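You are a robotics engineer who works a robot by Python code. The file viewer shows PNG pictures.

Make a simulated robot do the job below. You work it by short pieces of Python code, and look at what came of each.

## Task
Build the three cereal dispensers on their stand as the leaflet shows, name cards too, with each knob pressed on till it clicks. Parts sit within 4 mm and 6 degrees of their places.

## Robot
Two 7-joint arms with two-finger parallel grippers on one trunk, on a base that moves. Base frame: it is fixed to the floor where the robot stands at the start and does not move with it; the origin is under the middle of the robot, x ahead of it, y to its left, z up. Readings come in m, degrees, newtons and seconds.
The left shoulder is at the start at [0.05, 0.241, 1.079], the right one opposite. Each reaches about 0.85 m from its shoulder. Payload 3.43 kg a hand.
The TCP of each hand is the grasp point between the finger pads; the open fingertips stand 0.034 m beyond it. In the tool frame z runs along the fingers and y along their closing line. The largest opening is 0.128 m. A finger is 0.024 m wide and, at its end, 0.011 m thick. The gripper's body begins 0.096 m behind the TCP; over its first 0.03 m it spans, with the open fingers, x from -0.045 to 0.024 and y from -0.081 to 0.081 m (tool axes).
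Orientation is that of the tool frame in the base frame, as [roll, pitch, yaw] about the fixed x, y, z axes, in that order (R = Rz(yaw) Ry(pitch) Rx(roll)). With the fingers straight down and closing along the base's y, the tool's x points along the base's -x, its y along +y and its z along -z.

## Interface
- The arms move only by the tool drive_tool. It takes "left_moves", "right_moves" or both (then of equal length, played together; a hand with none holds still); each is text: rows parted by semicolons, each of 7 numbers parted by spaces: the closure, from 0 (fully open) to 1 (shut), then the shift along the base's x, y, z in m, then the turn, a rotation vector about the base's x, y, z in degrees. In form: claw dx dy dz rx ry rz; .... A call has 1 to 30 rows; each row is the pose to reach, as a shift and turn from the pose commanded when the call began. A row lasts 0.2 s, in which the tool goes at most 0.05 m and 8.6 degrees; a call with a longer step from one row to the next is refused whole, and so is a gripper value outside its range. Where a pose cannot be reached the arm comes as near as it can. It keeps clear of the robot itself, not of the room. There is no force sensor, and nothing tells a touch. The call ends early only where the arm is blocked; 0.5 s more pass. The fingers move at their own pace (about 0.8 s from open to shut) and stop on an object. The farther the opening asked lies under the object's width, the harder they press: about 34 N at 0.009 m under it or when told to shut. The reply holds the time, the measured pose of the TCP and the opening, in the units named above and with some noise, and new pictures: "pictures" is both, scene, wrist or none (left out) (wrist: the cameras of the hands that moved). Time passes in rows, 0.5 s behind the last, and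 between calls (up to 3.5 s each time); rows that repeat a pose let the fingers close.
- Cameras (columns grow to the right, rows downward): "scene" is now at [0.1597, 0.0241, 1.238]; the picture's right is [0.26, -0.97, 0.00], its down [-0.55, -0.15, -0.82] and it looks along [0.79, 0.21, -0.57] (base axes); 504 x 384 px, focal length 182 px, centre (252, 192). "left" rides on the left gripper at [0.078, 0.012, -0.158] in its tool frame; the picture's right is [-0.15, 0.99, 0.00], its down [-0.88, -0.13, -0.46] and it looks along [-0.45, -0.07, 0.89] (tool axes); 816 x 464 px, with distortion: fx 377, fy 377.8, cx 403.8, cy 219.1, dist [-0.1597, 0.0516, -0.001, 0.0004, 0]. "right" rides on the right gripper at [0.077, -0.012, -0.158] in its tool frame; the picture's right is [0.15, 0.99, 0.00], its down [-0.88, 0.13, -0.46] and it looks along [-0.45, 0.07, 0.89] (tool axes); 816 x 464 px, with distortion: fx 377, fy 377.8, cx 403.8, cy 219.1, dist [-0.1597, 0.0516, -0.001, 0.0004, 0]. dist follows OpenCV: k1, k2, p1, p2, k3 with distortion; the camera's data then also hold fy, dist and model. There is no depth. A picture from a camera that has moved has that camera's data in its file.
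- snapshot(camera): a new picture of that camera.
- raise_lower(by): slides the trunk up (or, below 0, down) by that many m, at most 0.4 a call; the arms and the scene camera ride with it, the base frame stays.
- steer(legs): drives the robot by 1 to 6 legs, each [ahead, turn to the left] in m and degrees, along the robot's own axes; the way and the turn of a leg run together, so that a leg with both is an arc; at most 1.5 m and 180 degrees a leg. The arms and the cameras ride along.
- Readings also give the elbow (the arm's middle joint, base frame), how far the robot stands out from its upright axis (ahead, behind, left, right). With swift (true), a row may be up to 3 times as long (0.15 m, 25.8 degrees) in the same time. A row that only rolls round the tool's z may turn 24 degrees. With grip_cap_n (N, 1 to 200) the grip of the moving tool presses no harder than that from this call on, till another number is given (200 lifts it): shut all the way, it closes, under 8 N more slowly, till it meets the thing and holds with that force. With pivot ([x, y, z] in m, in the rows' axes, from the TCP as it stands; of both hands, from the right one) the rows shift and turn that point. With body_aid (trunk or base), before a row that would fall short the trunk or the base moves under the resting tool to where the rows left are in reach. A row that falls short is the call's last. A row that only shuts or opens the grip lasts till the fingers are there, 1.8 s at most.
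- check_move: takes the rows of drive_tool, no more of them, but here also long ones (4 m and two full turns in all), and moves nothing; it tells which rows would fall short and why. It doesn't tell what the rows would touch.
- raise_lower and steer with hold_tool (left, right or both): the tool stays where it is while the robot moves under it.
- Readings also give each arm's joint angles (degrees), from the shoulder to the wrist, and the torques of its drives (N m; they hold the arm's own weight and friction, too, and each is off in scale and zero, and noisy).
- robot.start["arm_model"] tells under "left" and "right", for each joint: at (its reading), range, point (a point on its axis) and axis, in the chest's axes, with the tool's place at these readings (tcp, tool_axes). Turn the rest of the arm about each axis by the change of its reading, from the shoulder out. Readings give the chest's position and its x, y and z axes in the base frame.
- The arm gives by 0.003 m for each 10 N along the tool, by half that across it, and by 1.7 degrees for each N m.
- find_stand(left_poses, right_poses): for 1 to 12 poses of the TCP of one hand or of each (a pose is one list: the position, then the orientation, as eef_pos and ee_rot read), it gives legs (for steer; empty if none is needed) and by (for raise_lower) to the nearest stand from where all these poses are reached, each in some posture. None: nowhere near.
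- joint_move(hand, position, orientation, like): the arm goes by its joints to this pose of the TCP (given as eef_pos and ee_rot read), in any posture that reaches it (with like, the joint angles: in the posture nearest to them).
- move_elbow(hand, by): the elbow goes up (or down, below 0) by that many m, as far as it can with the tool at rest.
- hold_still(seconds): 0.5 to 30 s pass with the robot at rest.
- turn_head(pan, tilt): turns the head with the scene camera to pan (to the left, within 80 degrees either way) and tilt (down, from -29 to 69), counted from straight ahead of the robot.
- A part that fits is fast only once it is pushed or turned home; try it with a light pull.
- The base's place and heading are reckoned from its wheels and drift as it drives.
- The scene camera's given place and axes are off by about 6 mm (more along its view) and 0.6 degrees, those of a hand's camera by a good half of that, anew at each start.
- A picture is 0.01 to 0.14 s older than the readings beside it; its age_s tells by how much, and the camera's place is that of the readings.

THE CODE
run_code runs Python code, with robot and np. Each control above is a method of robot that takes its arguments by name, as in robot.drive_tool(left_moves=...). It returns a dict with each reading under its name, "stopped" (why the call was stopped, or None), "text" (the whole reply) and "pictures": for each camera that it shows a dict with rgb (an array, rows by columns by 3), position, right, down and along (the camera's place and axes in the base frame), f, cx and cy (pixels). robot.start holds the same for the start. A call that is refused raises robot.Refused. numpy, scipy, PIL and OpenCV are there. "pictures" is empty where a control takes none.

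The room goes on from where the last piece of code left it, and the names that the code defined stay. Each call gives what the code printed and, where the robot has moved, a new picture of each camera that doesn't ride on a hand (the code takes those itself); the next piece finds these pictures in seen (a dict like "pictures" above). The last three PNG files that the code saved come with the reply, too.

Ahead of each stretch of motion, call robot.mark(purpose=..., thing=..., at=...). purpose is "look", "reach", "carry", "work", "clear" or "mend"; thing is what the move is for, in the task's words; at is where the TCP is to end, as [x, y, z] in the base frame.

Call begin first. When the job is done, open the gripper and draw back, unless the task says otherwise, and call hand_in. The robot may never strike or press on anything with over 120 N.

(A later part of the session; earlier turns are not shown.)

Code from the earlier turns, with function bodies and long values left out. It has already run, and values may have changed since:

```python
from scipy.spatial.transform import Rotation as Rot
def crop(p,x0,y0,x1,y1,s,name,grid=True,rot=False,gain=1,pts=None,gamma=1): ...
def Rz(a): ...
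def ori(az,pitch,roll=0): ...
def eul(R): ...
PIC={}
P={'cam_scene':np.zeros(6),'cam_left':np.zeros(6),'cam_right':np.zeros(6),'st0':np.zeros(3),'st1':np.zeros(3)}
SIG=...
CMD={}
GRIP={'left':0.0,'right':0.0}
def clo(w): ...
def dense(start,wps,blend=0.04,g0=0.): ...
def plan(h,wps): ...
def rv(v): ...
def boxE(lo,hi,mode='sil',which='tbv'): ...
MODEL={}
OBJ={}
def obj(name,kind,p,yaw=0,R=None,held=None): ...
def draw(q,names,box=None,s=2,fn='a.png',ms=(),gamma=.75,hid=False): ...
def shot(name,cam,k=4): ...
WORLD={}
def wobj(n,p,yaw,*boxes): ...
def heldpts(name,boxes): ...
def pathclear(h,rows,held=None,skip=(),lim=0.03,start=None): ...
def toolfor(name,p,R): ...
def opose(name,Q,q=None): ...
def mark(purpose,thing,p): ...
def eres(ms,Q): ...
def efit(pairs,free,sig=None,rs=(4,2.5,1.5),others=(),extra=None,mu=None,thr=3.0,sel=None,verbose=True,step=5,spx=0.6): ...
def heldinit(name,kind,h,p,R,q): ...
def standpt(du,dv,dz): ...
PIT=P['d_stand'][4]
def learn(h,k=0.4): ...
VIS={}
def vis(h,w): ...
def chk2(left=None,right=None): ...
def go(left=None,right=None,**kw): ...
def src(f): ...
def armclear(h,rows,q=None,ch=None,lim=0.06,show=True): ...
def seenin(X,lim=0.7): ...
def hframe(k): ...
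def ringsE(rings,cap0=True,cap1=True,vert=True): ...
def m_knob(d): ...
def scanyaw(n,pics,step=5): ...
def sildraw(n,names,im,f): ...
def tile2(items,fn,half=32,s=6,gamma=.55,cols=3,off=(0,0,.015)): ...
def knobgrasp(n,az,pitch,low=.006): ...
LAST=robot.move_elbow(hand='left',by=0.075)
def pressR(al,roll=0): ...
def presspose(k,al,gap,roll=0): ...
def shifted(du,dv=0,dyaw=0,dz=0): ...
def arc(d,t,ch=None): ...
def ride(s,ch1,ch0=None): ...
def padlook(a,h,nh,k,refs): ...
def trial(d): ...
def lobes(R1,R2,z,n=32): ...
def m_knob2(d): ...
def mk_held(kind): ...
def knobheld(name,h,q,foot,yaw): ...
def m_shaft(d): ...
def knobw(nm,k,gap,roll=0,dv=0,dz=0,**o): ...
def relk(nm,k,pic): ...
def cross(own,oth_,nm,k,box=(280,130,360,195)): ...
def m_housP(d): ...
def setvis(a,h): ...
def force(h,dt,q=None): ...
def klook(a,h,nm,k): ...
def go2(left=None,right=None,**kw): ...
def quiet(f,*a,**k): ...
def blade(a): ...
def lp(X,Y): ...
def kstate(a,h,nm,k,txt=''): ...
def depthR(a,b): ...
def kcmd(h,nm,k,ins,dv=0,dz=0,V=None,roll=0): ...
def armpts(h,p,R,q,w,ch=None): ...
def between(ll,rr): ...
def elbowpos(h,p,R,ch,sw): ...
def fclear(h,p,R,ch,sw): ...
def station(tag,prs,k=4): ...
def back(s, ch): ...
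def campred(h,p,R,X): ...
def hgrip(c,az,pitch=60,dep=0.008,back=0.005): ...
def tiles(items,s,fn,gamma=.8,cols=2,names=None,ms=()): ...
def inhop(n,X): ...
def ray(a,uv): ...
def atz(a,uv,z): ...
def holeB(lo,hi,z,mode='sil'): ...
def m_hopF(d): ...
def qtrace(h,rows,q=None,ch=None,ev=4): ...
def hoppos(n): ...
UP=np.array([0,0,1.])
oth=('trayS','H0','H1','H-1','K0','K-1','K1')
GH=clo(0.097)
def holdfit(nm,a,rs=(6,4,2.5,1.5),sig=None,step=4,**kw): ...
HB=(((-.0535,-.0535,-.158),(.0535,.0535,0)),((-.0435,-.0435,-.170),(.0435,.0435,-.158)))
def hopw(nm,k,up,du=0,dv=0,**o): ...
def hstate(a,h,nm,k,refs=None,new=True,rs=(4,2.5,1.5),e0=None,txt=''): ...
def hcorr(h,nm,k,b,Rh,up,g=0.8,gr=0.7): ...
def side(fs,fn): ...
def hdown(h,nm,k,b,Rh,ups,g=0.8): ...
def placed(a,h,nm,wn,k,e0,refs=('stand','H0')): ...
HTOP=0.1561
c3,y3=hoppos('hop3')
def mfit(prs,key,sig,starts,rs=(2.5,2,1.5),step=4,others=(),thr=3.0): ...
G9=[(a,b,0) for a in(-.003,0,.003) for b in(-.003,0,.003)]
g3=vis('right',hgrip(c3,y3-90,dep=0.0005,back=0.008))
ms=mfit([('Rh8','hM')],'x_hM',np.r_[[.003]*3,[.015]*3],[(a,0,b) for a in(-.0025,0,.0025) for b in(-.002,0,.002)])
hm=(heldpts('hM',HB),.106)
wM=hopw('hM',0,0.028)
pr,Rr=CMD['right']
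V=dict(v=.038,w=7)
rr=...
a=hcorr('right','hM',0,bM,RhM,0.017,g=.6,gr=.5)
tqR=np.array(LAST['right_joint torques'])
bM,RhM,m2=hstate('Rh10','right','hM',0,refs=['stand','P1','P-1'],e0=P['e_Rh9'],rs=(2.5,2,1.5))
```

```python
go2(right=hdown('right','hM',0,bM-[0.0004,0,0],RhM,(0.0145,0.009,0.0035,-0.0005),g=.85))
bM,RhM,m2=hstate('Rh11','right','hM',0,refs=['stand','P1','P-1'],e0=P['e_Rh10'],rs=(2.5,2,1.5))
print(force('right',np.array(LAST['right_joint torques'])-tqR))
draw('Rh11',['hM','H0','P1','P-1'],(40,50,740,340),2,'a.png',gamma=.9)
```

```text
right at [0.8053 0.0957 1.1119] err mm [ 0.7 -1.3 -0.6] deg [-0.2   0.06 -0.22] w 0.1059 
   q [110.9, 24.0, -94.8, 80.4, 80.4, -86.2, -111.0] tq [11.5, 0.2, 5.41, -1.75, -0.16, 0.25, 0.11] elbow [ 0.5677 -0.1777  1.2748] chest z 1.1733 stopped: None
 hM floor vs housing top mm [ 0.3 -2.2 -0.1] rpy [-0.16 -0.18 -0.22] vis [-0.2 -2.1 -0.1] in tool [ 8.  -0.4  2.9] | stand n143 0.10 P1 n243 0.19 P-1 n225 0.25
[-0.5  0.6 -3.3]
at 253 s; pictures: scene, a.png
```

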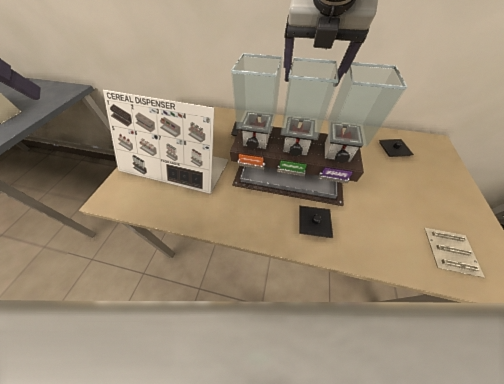

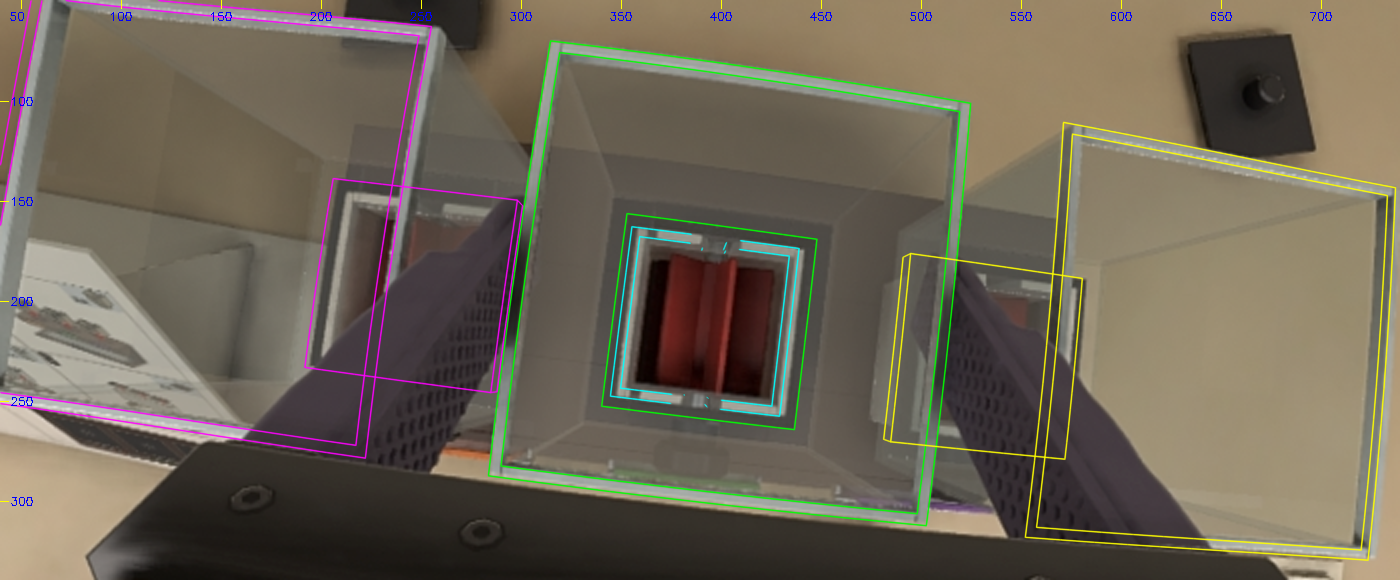

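```python
def hloc(a,h,refs,starts=G9,sig=(.003,.002),new=False,e0=None):
    if new: shot(a,h)
    P['e_'+a]=np.zeros(6) if e0 is None else e0.copy()
    ms=mfit([(a,o) for o in refs],'e_'+a,np.r_[[sig[0]]*3,[sig[1]]*3],starts,others=oth,thr=3.5);setvis(a,h)
    print('  vis',np.round(1000*VIS[h][0],1),np.round(Rot.from_matrix(VIS[h][1]).as_rotvec(degrees=True),2),' '.join('%s n%d %.2f'%(m['name'],len(x),np.median(np.abs(x))) for m,x in zip(ms,eres(ms,P))));return ms
ms=hloc('Rh11','right',('stand','P1','P-1','H0'))
p,R=opose('hM',P,PIC['Rh11']);print(p,np.round(1000*(p+R@[0,0,-HTOP]-hframe(0)[0]),1),eul(R))
draw('Rh11',['hM','H0','P1','P-1'],(20,40,760,340),1.9,'a.png',gamma=.9)
```

```text
e_Rh11 good 640 of 711 res 0.16 change [ 0.3  0.2  0.  -0.2 -2.5 -0.1]
  vis [-0.2  0.1 -0.1] [0.14 0.03 0.01] stand n118 0.09 P1 n243 0.16 P-1 n215 0.23 H0 n135 0.14
[0.8135 0.0962 1.1133] [ 0.3  0.3 -0.1] [-0.0261 -0.1725 -0.0992]
at 253 s; pictures: a.png
```

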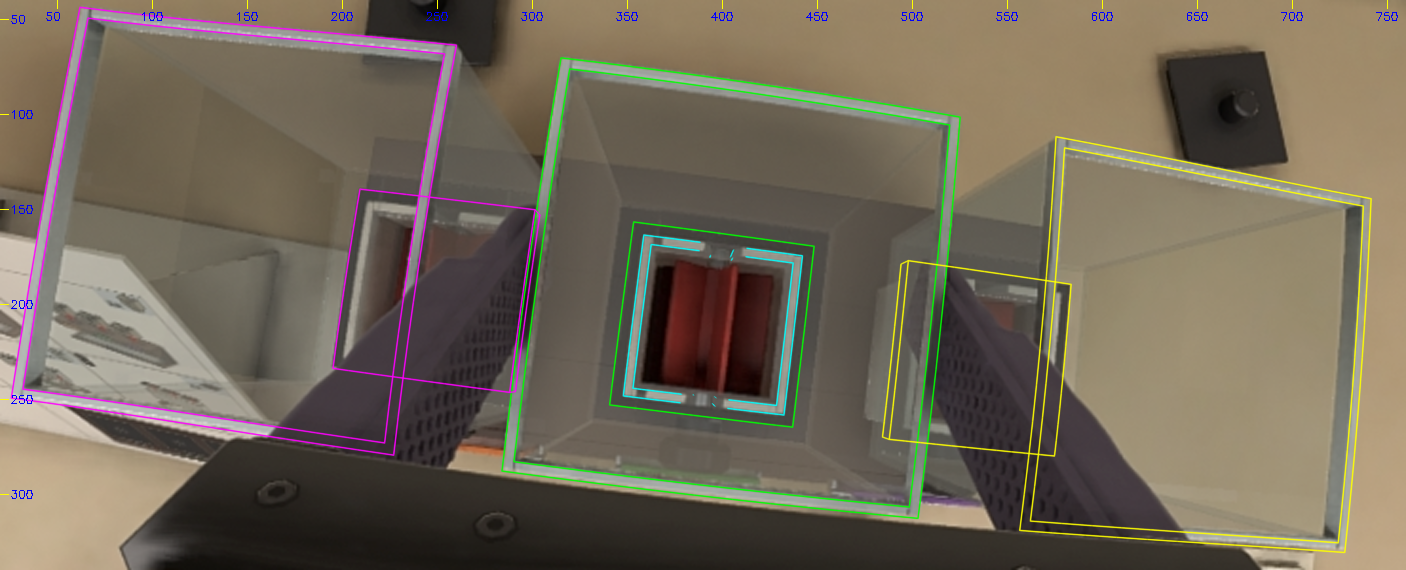

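```python
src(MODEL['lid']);print(P['d_lid'])
for n in('lid1','lid2','lid3'):
    x=P['x_'+n];print(n,x[:3],eul(rv(x[3:])));print([s for s in seenin(x[:3],0.40)])
crop(PIC['R57'],550,70,816,250,5,'a.png',gamma=.55)
```

```text
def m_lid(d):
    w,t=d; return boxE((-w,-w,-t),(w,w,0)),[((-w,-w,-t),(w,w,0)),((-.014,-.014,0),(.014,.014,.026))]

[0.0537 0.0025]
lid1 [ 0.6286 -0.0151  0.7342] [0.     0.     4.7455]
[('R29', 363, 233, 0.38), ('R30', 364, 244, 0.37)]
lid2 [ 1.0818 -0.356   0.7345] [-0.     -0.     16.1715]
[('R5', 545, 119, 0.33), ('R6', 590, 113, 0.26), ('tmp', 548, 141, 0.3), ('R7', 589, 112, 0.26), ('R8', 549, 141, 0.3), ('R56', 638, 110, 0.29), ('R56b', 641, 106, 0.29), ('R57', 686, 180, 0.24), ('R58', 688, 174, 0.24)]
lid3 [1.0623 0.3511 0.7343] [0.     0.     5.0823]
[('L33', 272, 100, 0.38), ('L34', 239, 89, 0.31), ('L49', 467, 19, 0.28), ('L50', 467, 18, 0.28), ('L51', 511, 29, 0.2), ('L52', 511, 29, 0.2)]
at 253 s; pictures: a.png
```

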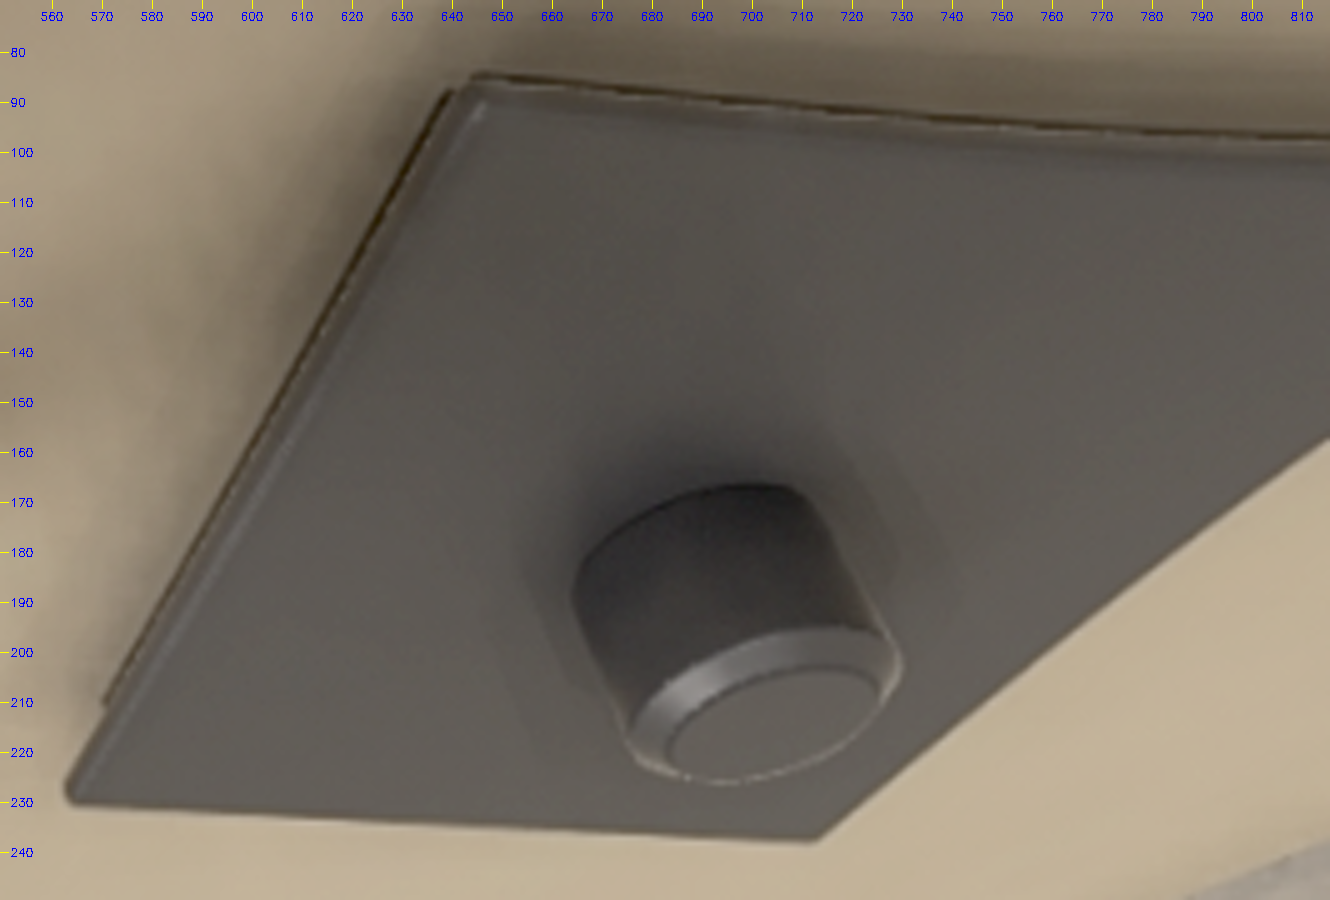

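```python
def m_lidF(d):
    w,t,r,hk_,ch=d
    ring=lambda rr,z:np.array([[rr*np.cos(a),rr*np.sin(a),z] for a in np.arange(24)*np.pi/12])
    E=boxE((-w,-w,-t),(w,w,0))
    K=ringsE([ring(r,0),ring(r,hk_-ch),ring(r-ch,hk_)])
    return E+K,[((-w,-w,-t),(w,w,0))]
MODEL['lidF']=m_lidF;P['d_lidF']=np.array([.0535,.0035,.014,.026,.0025]);SIG['d_lidF']=np.array([.001,.002,.001,.003,.001])
for n in('lid1','lid2','lid3'): OBJ[n]['kind']='lidF'
prs=[('R5','lid2'),('R6','lid2'),('R8','lid2'),('R56b','lid2'),('R57','lid2'),('R58','lid2'),('Rh7','lid2'),('Rh9','lid2'),('Rh3','lid2'),('Rh9','lid3'),('Rh3','lid3'),('Rx2','lid3'),('Rx1','lid3'),('L34','lid3'),('R29','lid1'),('R30','lid1')]
keep={a:P.get('e_'+a) for a,b in prs};print({a:v is not None for a,v in keep.items()})
tiles([('R57',(686,160),130),('R6',(590,130),130),('R29',(363,233),130),('Rx2',(297,130),130)],2.3,'a.png',gamma=.6,cols=2,names={'R57':['lid2'],'R6':['lid2'],'R29':['lid1'],'Rx2':['lid3']})
```

```text
{'R5': True, 'R6': True, 'R8': True, 'R56b': True, 'R57': True, 'R58': True, 'Rh7': True, 'Rh9': True, 'Rh3': True, 'Rx2': True, 'Rx1': True, 'L34': False, 'R29': True, 'R30': True}
at 253 s; pictures: a.png
```

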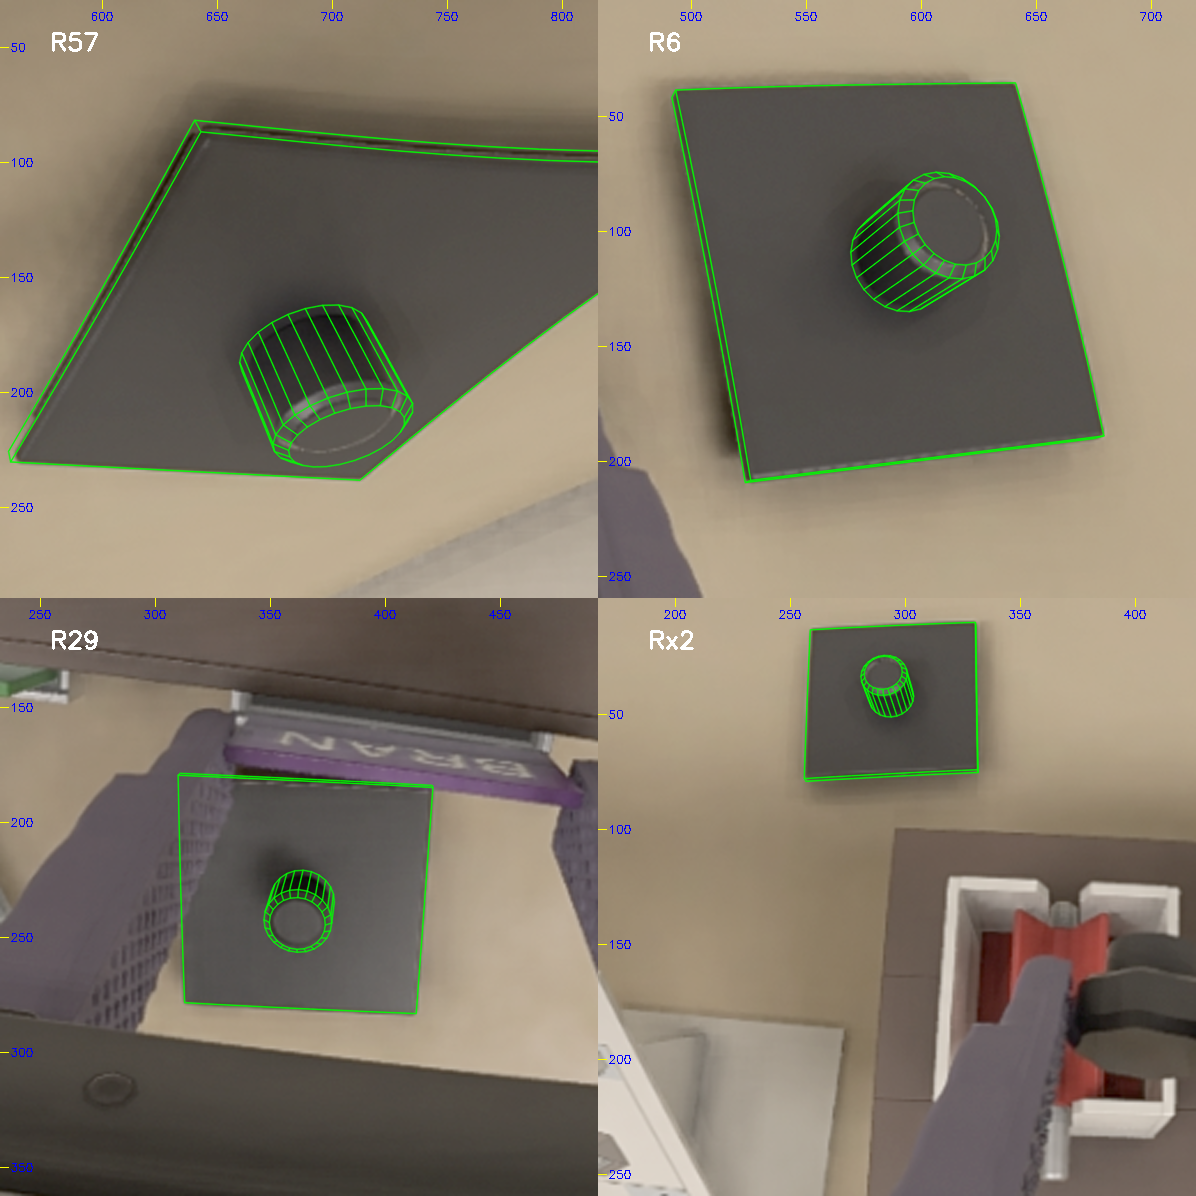

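```python
P['d_lidF']=np.array([.0531,.0035,.0128,.023,.002])
prs=[('R5','lid2'),('R6','lid2'),('R8','lid2'),('R56b','lid2'),('R57','lid2'),('Rh7','lid2'),('Rh9','lid2'),('Rh3','lid2'),('Rh9','lid3'),('Rh3','lid3'),('Rx2','lid3'),('Rx1','lid3'),('R29','lid1'),('R30','lid1')]
es=['e_'+a for a in('R5','R6','R8','R56b','R57','Rh7','R29','R30')];keep={e:P[e].copy() for e in es}
sl=np.r_[.002,.002,.002,.0003,.0003,.02]
for n in('lid1','lid2','lid3'): P['x_'+n][2]=0.7355
ms=efit(prs,['d_lidF','x_lid1','x_lid2','x_lid3']+es,{**{e:np.r_[[.0012]*3,[.001]*3] for e in es},'x_lid1':sl,'x_lid2':sl,'x_lid3':sl},rs=(4,2.5,1.5),mu=keep,step=3)
tiles([('R57',(686,160),130),('R6',(590,130),130)],2.7,'a.png',gamma=.6,cols=2,names=['lid2'],ms=ms)
x=P['x_lid2']
for uv in((639,88),(600,158),(570.5,210),(645,84.5),(720,91),(800,96.5)): print(uv,[np.round(1000*rv(x[3:]).T@(atz('R57',uv,z)-x[:3]),1) for z in(0.722,)])
```

```text
poor: 
d_lidF [0.0533 0.0037 0.0125 0.0226 0.0014] sd [0.1 0.2 0.  0.5 0.5]
x_lid1 [ 0.6287 -0.0145  0.7378] rpy [-0.   -0.    4.72] sd [0.8 0.8 1.  0.3 0.3 2. ]
x_lid2 [ 1.0827 -0.3545  0.735 ] rpy [ 0.01 -0.   16.27] sd [0.2 0.3 0.5 0.3 0.3 0.7]
x_lid3 [1.0615 0.3502 0.7366] rpy [-0.    0.    5.04] sd [0.2 0.2 0.4 0.3 0.3 2.1]
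(639, 88) [array([-46.5,  44.7, -13. ])]
(600, 158) [array([-46.7,  -0.9, -13. ])]
(570.5, 210) [array([-46.4, -48.3, -13. ])]
(645, 84.5) [array([-44.7,  46.8, -13. ])]
(720, 91) [array([ -7.7,  47.2, -13. ])]
(800, 96.5) [array([ 30.5,  46.9, -13. ])]
at 253 s; pictures: a.png
```

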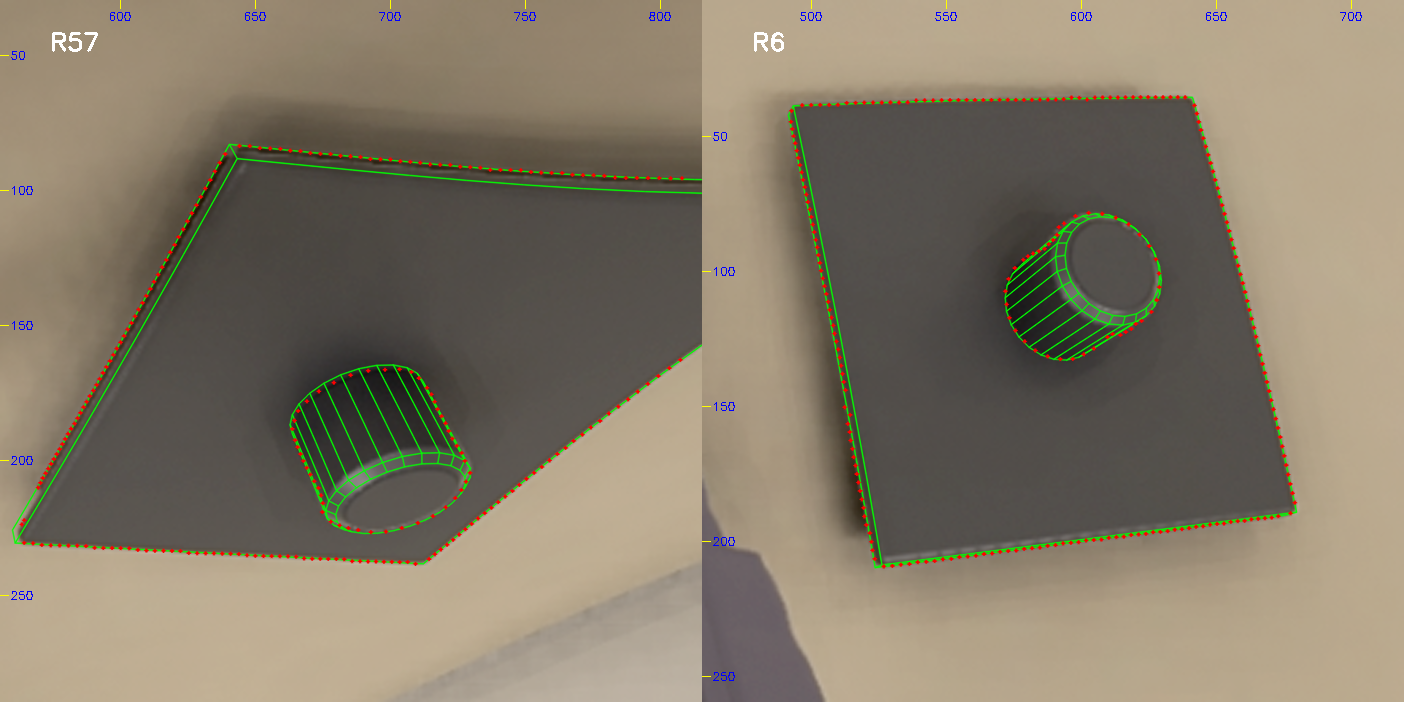

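```python
P['d_lidF']=np.array([.0531,.0037,.0125,.0222,.0017])
for n in('lid1','lid2','lid3'): P['x_'+n][2]=0.736
LB=(((-.0535,-.0535,-.004),(.0535,.0535,0)),((-.048,-.048,-.014),(.048,.048,-.004)),((-.0125,-.0125,0),(.0125,.0125,.0225)))
for n in('lid1','lid2','lid3'): wobj(n,*hoppos(n),*LB)
p,R=opose('hM',P,PIC['Rh11']);obj('P0','hopF',p,R=R);wobj('P0',p,eul(R)[2],*HB)
def lgrip(c,az,pitch=60,zc=0.0165,back=0.026):
    R=ori(az,pitch);return np.array(c)+[0,0,zc]-back*R[:,2],R
GL=clo(0.052);GK=clo(0.014)
cl1,yl1=hoppos('lid1');pr,Rr=CMD['right']
for az in(4.7,-10,-25):
    gl=lgrip(cl1,az)
    rr=dense((pr,Rr),[(pr+[-0.02,0,0.047],Rr,dict(v=.024,b=.7)),(pr+[-0.10,-0.01,0.06],Rr,dict(v=.035,g=clo(.119))),((0.635,0.03,1.03),ori(az*.6,60),dict(g=GL)),(gl[0]+0.08*UP,gl[1]),(gl[0]+0.028*UP,gl[1],dict(v=.026))],g0=clo(.119))
    print(az,len(rr));pathclear('right',rr,lim=.04);armclear('right',rr);qtrace('right',rr);print(chk2(right=rr+[(*gl,GL)]))
```

```text
4.7 15
clear: fing-P0 5mm@0, fing-P1 8mm@0, fing-P-1 10mm@1, fing-lid1 16mm@14
arm right ikerr 0.0 end q [  82.   48. -120.  130.   30.  -74.  -72.] elbow [ 0.538 -0.296  1.132] | 
   0 [0.795 0.097 1.134] [ 113.   24.  -94.   81.   82.  -88. -111.] 0.0
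   4 [0.698 0.079 1.151] [118.  31. -90. 103.  87. -95. -97.] 0.0
   8 [0.636 0.026 1.013] [108.  44. -99. 131.  72. -88. -82.] 0.0
   12 [ 0.617 -0.013  0.858] [  89.   50. -116.  135.   40.  -78.  -75.] 0.0
   14 [ 0.616 -0.016  0.803] [  82.   48. -120.  130.   30.  -74.  -72.] 0.0
True
-10 15
clear: fing-P0 5mm@0, fing-P1 8mm@0, fing-P-1 10mm@1, fing-lid1 14mm@14
arm right ikerr 0.0 end q [  84.   40. -120.  126.   37.  -82.  -56.] elbow [ 0.56  -0.257  1.136] | 
   0 [0.795 0.097 1.134] [ 113.   24.  -94.   81.   82.  -88. -111.] 0.0
   4 [0.698 0.079 1.152] [118.  31. -91. 103.  87. -96. -96.] 0.0
   8 [0.636 0.027 1.013] [ 109.   40. -100.  129.   74.  -92.  -72.] 0.0
   12 [ 0.617 -0.01   0.858] [  90.   42. -116.  132.   46.  -85.  -59.] 0.0
   14 [ 0.616 -0.012  0.803] [  84.   40. -120.  126.   37.  -82.  -56.] 0.0
True
-25 15
clear: fing-P0 5mm@0, fing-P1 8mm@0, fing-P-1 10mm@1, fing-lid1 13mm@14
arm right ikerr 0.0 end q [  85.   33. -120.  121.   46.  -87.  -42.] elbow [ 0.573 -0.221  1.14 ] | 
   0 [0.795 0.097 1.134] [ 113.   24.  -94.   81.   82.  -88. -111.] 0.0
   4 [0.698 0.079 1.152] [119.  30. -91. 102.  87. -96. -95.] 0.0
   8 [0.636 0.028 1.013] [ 109.   36. -101.  126.   76.  -95.  -63.] 0.0
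   12 [ 0.618 -0.007  0.858] [  91.   35. -116.  126.   54.  -90.  -45.] 0.0
   14 [ 0.617 -0.009  0.803] [  85.   33. -120.  121.   46.  -87.  -42.] 0.0
True
at 253 s; pictures: scene
```

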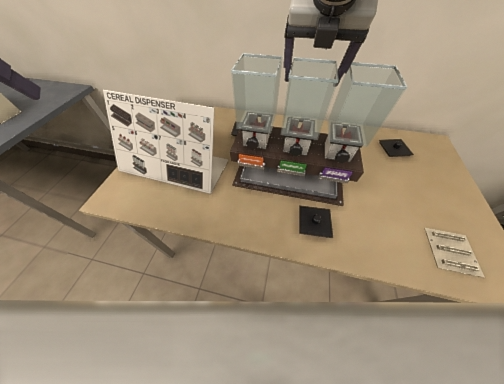

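```python
mark('clear','hopper',pr+[-0.02,0,0.047])
go2(right=[(pr,Rr,clo(.119))])
ms=hloc('Rh12','right',('stand','P1','P-1','H0'),new=True)
ms=mfit([('Rh12','P0')],'x_P0',np.r_[[.002]*3,[.01]*3],[(a,0,0) for a in(-.002,0,.002)]);print(P['x_P0'][:3],eul(rv(P['x_P0'][3:])))
gl=lgrip(cl1,0)
rr=plan('right',[(pr+[-0.02,0,0.05],Rr,dict(v=.022,b=.7)),(pr+[-0.10,-0.005,0.062],Rr,dict(v=.035,g=clo(.119))),((0.635,0.03,1.03),ori(0,60),dict(g=GL)),(gl[0]+0.08*UP,gl[1]),(gl[0]+0.028*UP,gl[1],dict(v=.026))])
assert LAST['right_grip_width']>0.116
mark('reach','lid',gl[0])
go(right=rr)
ms=hloc('Rl1','right',('stand','lid1'),new=True,starts=[(0,0,0)])
draw('Rl1',['lid1','stand'],s=1.5,fn='b.png',gamma=.6)
```

```text
right at [0.8055 0.0972 1.1102] err mm [ 0.9  0.2 -2.3] deg [-0.23  0.06 -0.28] w 0.1189 
   q [111.2, 24.1, -95.9, 80.8, 80.8, -85.3, -110.6] tq [12.83, -0.11, 5.47, -1.54, -0.56, 0.18, 0.19] elbow [ 0.5721 -0.1813  1.2781] chest z 1.1749 stopped: None
e_Rh12 good 640 of 706 res 0.14 change [ 2.   0.6  0.6 -0.3 -3.7 -1.6]
  vis [-0.5 -1.4 -0.6] [0.21 0.05 0.1 ] stand n121 0.10 P1 n236 0.15 P-1 n211 0.22 H0 n138 0.13
x_P0 good 314 of 321 res 0.09 change [ 0.  -0.5 -0.1  3.9 -0.2  0.5]
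[0.8135 0.0957 1.1132] [ 0.1965 -0.1817 -0.0701]
right at [ 0.6151 -0.0145  0.8029] err mm [-0.6 -0.  -0.1] deg [0.03 0.22 0.15] w 0.0521 
   q [84.1, 44.7, -121.9, 128.7, 32.4, -75.6, -65.7] tq [8.57, 0.51, 4.5, 2.72, -0.4, -0.09, 0.14] elbow [ 0.5506 -0.2844  1.1385] chest z 1.1734 stopped: None
e_Rl1 good 230 of 257 res 0.18 change [-1.5 -0.9  2.7  0.6  4.6  2. ]
  vis [ 1.1  0.6 -2.6] [-0.25 -0.08 -0.13] stand n149 0.14 lid1 n108 0.24
at 258 s; pictures: scene, b.png
```

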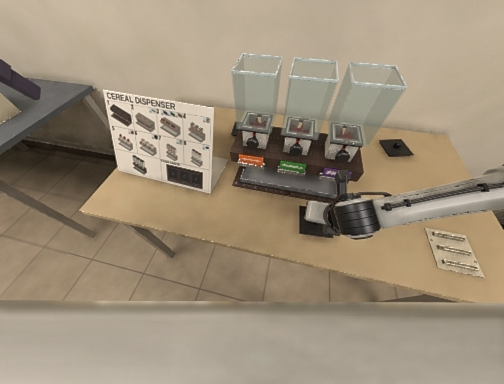

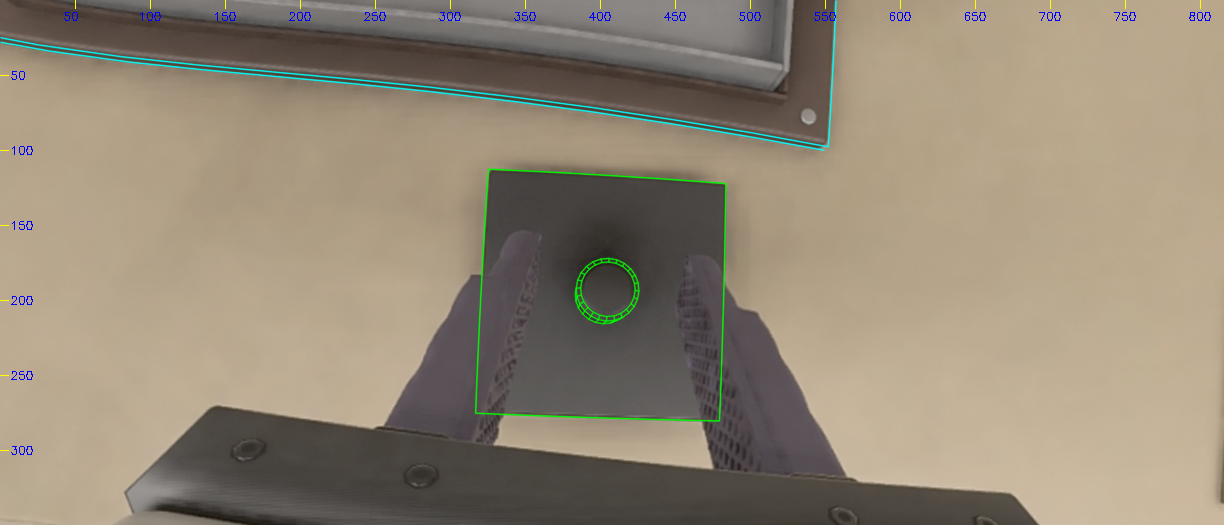

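```python
learn('right',0.5)
gl=vis('right',lgrip(cl1,0))
rr=plan('right',[(gl[0]+0.008*UP,gl[1],dict(v=.02)),(gl[0],gl[1],dict(v=.008))])
go(right=rr+[(gl[0],gl[1],GK)])
ms=hloc('Rl2','right',('stand',),new=True,starts=[(0,0,0)],e0=P['e_Rl1'],sig=(.002,.002))
heldinit('lA','lidF','right',cl1,Rz(yl1),PIC['Rl2'])
ms=holdfit('lA','Rl2',rs=(5,3,2,1.5),sig=np.r_[[.003]*3,.004,.004,.02],step=3)
p,R=opose('lA',P,PIC['Rl2']);print(p,eul(R))
draw('Rl2',['lA'],(280,80,530,310),3.5,'b.png',gamma=.55,ms=ms)
```

```text
right at [ 0.6148 -0.0155  0.7764] err mm [ 0.2 -0.4 -1.3] deg [-0.09  0.15 -0.1 ] w 0.0243 
   q [80.5, 43.6, -123.0, 125.6, 28.6, -74.0, -64.3] tq [8.42, 0.59, 4.24, 2.66, -0.49, -0.21, 0.22] elbow [ 0.55   -0.2842  1.126 ] chest z 1.1734 stopped: None
e_Rl2 good 145 of 145 res 0.12 change [ 1.3  0.6 -2.7 -0.5 -3.9 -3.8]
  vis [0.4 0.1 0.1] [-0.05 -0.01  0.1 ] stand n145 0.12
lA in tool [-8.  -0.5 40.3] moved [ 0.4  0.3 -1.5] turned [-0.07 -0.62 -0.02] n 165 res 0.18
[ 0.6283 -0.0148  0.7375] [-0.0256  0.6247  4.7071]
at 259 s; pictures: scene, b.png
```

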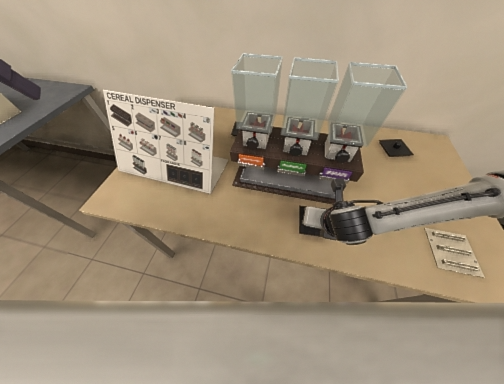

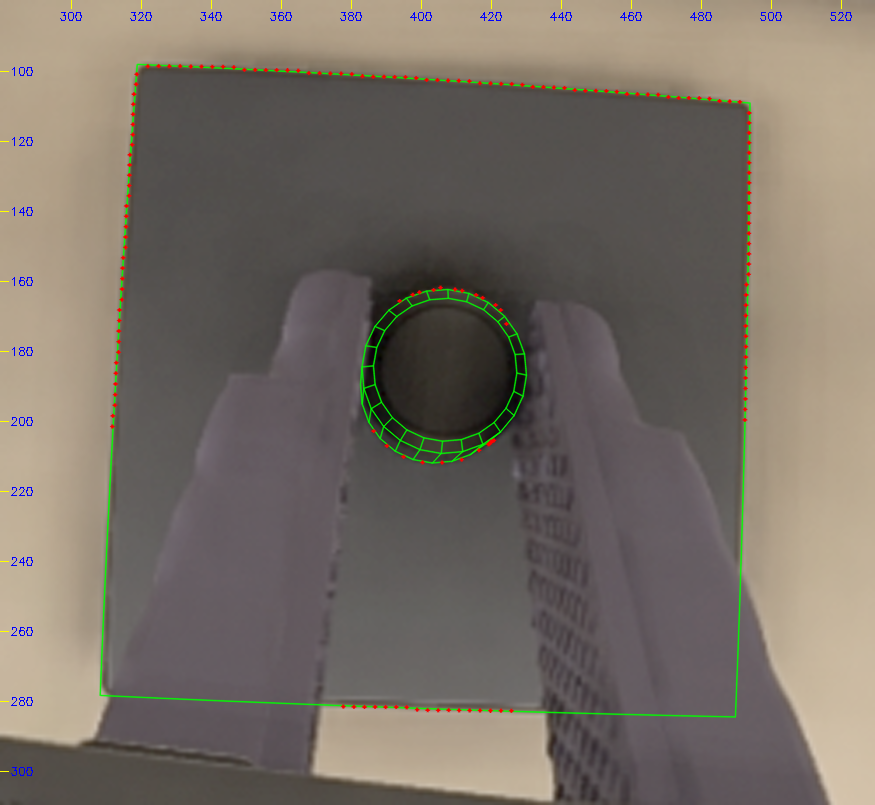

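```python
MODEL['lidP']=lambda d:(boxE((-d[0],-d[0],-d[1]),(d[0],d[0],0)),[((-d[0],-d[0],-d[1]),(d[0],d[0],0))]);P['d_lidP']=np.array([.0531,.0037])
def lidhold(nm,h,a,c,yaw):
    q=PIC[a];obj('lx','lidP',c,yaw)
    ms=efit([(a,'lx')],['x_lx'],{'x_lx':np.r_[.003,.003,.003,.0003,.0003,.03]},rs=(6,3,2,1.5),step=3)
    x=P['x_lx'];heldinit(nm,'lidP',h,x[:3],rv(x[3:]),q);print(nm,'in tool',np.round(1000*P['x_'+nm][:3],1));return ms
lidhold('lA','right','Rl2',cl1,yl1)
PN={1:'P1',0:'P0',-1:'P-1'}
def lidseat(k):
    x=P['x_'+PN[k]];n=standpt(0,k*PIT,0);d=np.clip((n-x[:3])[:2],-.0006,.0006)
    return x[:3]+np.r_[d,.004],eul(rv(x[3:]))[2]
def lidw(nm,k,up,**o):
    p,y=lidseat(k);return (*toolfor(nm,p+[0,0,up],Rz(y)),o)
WORLD.pop('lid1');hl=(heldpts('lA',LB),.025)
w=lidw('lA',0,0.024);pr,Rr=CMD['right'];print(w[0],eul(w[1]))
rr=plan('right',[(pr+0.025*UP,Rr,dict(v=.016)),((0.625,0.03,1.0),Rr),((0.66,0.075,1.20),w[1]),(w[0]+[-0.04,-0.003,0.022],w[1],dict(v=.038)),(w[0],w[1],dict(v=.016))])
print(len(rr));pathclear('right',rr,hl,lim=.05);armclear('right',rr);qtrace('right',rr)
mark('carry','lid',lidw('lA',0,0)[0])
go(right=rr)
ms=hloc('Rl3','right',('stand','P1','P-1'),new=True)
m2=holdfit('lA','Rl3',rs=(2.5,2,1.5),sig=np.r_[[.001]*3,.002,.002,.01],step=3)
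draw('Rl3',['lA','P0','P1','P-1'],s=1.5,fn='b.png',gamma=.7)
```

```text
Rl2/lx n139 0.17
x_lx [ 0.6282 -0.0148  0.7372] rpy [0.  0.  4.7] sd [0.1 0.1 0.1 0.3 0.3 1.5]
lA in tool [-8.2 -0.5 40.6]
[0.8011 0.0967 1.1805] [-179.8646  -29.7741   -4.7161]
17
clear: held-table 10mm@0, held-P0 14mm@16, fing-table 28mm@0, fing-P0 32mm@16, held-standbase 32mm@0, held-P-1 33mm@11, held-P1 35mm@16, held-holders 35mm@3, held-cardP 39mm@4, held-K-1 45mm@5, held-cardG 46mm@4, held-stand 47mm@4
arm right ikerr 0.0 end q [ 117.   20.  -93.   72.   84.  -93. -112.] elbow [ 0.557 -0.155  1.308] | 
   0 [ 0.615 -0.015  0.794] [  83.   45. -122.  128.   31.  -75.  -65.] 0.0
   4 [0.622 0.017 0.942] [ 101.   44. -108.  135.   59.  -85.  -72.] 0.0
   8 [0.643 0.053 1.103] [117.  36. -92. 120.  86. -96. -83.] 0.0
   12 [0.719 0.086 1.201] [ 122.   25.  -90.   90.   89. -100. -100.] 0.0
   16 [0.801 0.097 1.181] [ 117.   20.  -93.   72.   84.  -93. -112.] 0.0
right at [0.8039 0.0935 1.181 ] err mm [ 2.7 -3.2  0.5] deg [0.04 0.14 0.17] w 0.0243 
   q [117.4, 19.9, -93.7, 71.8, 85.1, -92.4, -112.6] tq [12.67, 0.42, 5.01, -1.8, -0.71, 0.31, 0.21] elbow [ 0.5598 -0.1582  1.3075] chest z 1.173 stopped: None
e_Rl3 good 379 of 552 res 0.30 change [ 0.5  0.8  0.2 -0.7 -1.4 -2.1]
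  vis [-0.9 -0.2 -0.2] [0.08 0.05 0.12] stand n78 0.38 P1 n239 0.24 P-1 n235 0.37
lA in tool [-8.2 -0.5 40.8] moved [-0.  -0.   0.2] turned [-0.02 -0.05 -0.01] n 137 res 0.17
at 263 s; pictures: scene, b.png
```

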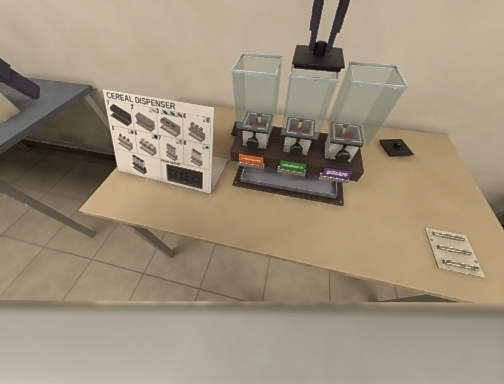

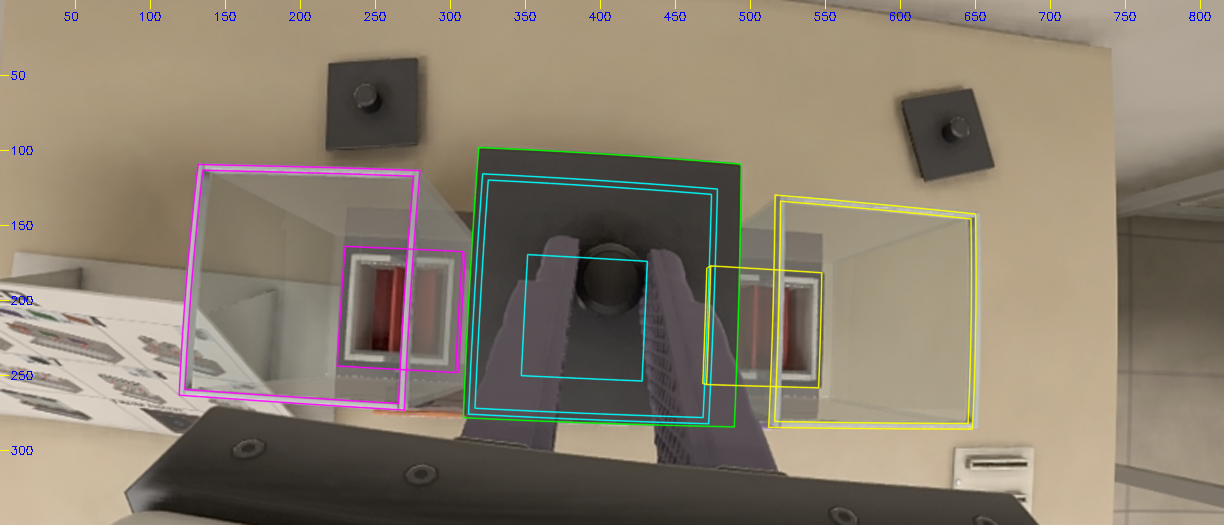

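```python
oth=('trayS','H0','H1','H-1','K0','K-1','K1','lA')
G27=[(a,b,c) for a in(-.003,0,.003) for b in(-.003,0,.003) for c in(-.003,0,.003)]
ms=hloc('Rl3','right',('stand','P1','P-1','H1','H-1'),starts=G27)
def lstate(a,nm,k):
    p,R=opose(nm,P,PIC[a]);s,y=lidseat(k);print(nm,'vs seat mm',np.round(1000*(p-s),1),'rpy',np.round(eul(R)-[0,0,y],2));return p-s,R
bA,RA=lstate('Rl3','lA',0)
draw('Rl3',['P1','H1','stand'],(105,95,325,290),4.5,'a.png',gamma=.9,ms=ms);draw('Rl3',['P-1','H-1','stand'],(460,105,680,300),4.5,'b.png',gamma=.9,ms=ms)
```

```text
e_Rl3 good 485 of 667 res 0.28 change [-0.2  0.8  2.1 -0.6 -3.4 -1.4]
  vis [-0.8  0.6 -2.2] [0.19 0.05 0.08] stand n67 0.18 P1 n219 0.25 P-1 n243 0.36 H1 n93 0.32 H-1 n45 0.22
lA vs seat mm [ 1.9 -2.3 22. ] rpy [0.22 0.24 0.25]
at 263 s; pictures: a.png, b.png
```

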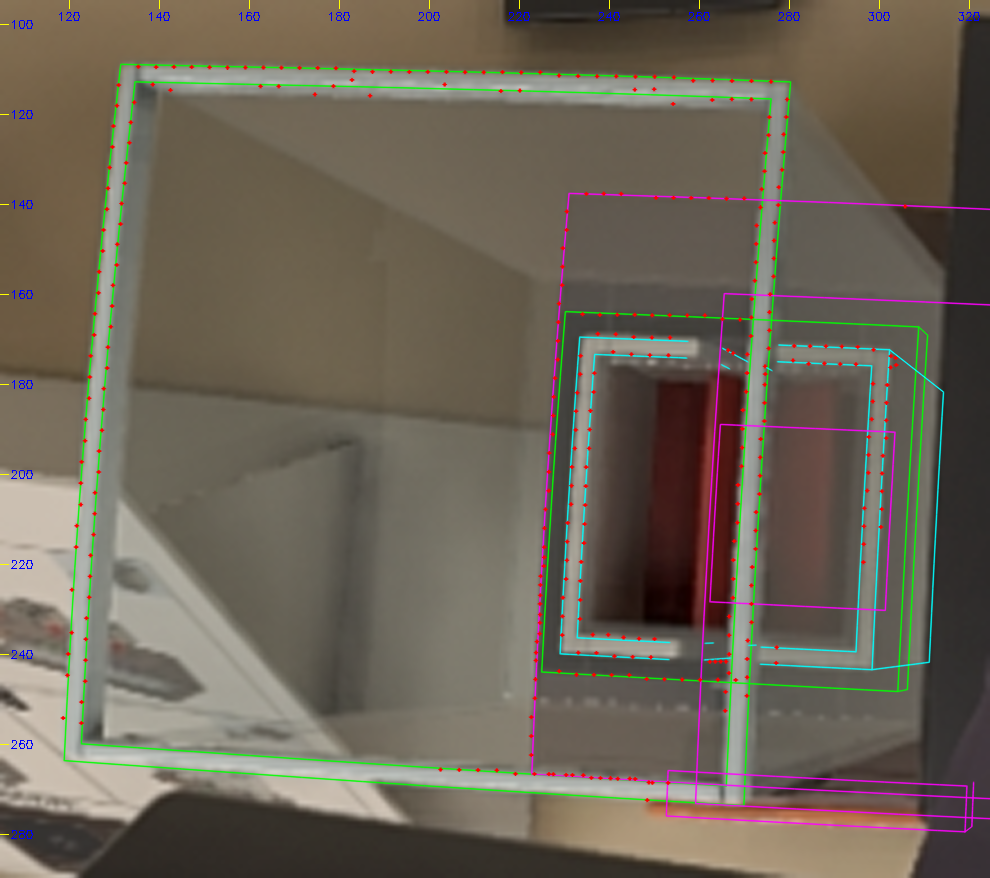

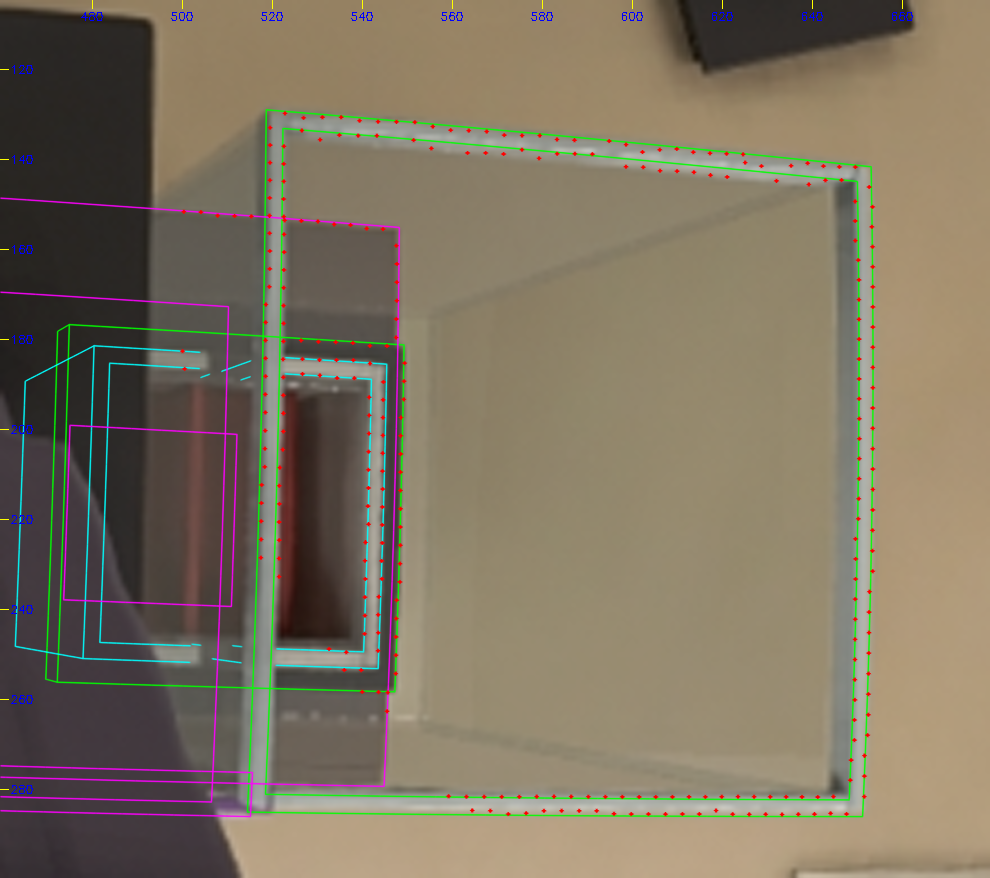

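```python
def lcorr(h,nm,k,b,Rh,up,g=0.75,gr=0.6):
    p,R=CMD[h];yaw=lidseat(k)[1]
    dR=rv(gr*Rot.from_matrix(Rz(yaw)@Rh.T).as_rotvec());bl=P['x_'+nm][:3]
    B1=p+R@bl+[-g*b[0],-g*b[1],up-b[2]];R1=dR@R
    return B1-R1@bl,R1,GRIP[h]
a=lcorr('right','lA',0,bA,RA,0.0145)
go(right=plan('right',[(a[0],a[1],dict(n=2))]));tqR=np.array(LAST['right_joint torques'])
ms=hloc('Rl4','right',('stand','P1','P-1','H1','H-1'),starts=G27,new=True,e0=P['e_Rl3'])
bA,RA=lstate('Rl4','lA',0)
draw('Rl4',['lA','P1','P-1'],(90,80,700,310),2.2,'b.png',gamma=.8)
shot('Sl4','scene');crop(PIC['Sl4'],270,25,370,105,10,'a.png')
```

```text
right at [0.8029 0.0992 1.1715] err mm [ 3.2  0.7 -1.5] deg [-0.17  0.09 -0.15] w 0.0243 
   q [116.9, 19.4, -94.0, 72.5, 84.5, -92.3, -111.1] tq [12.24, 0.58, 4.98, -1.68, -0.72, 0.29, 0.23] elbow [ 0.5596 -0.1565  1.3064] chest z 1.1731 stopped: None
e_Rl4 good 514 of 686 res 0.29 change [ 2.3  0.6 -2.  -0.6  2.   1.1]
  vis [-1.5 -2.  -0.1] [0.08 0.07 0.01] stand n65 0.22 P1 n225 0.22 P-1 n250 0.35 H1 n96 0.32 H-1 n50 0.22
lA vs seat mm [ 0.3  0.4 14.7] rpy [-0.24  0.06 -0.29]
at 264 s; pictures: scene, b.png, a.png
```

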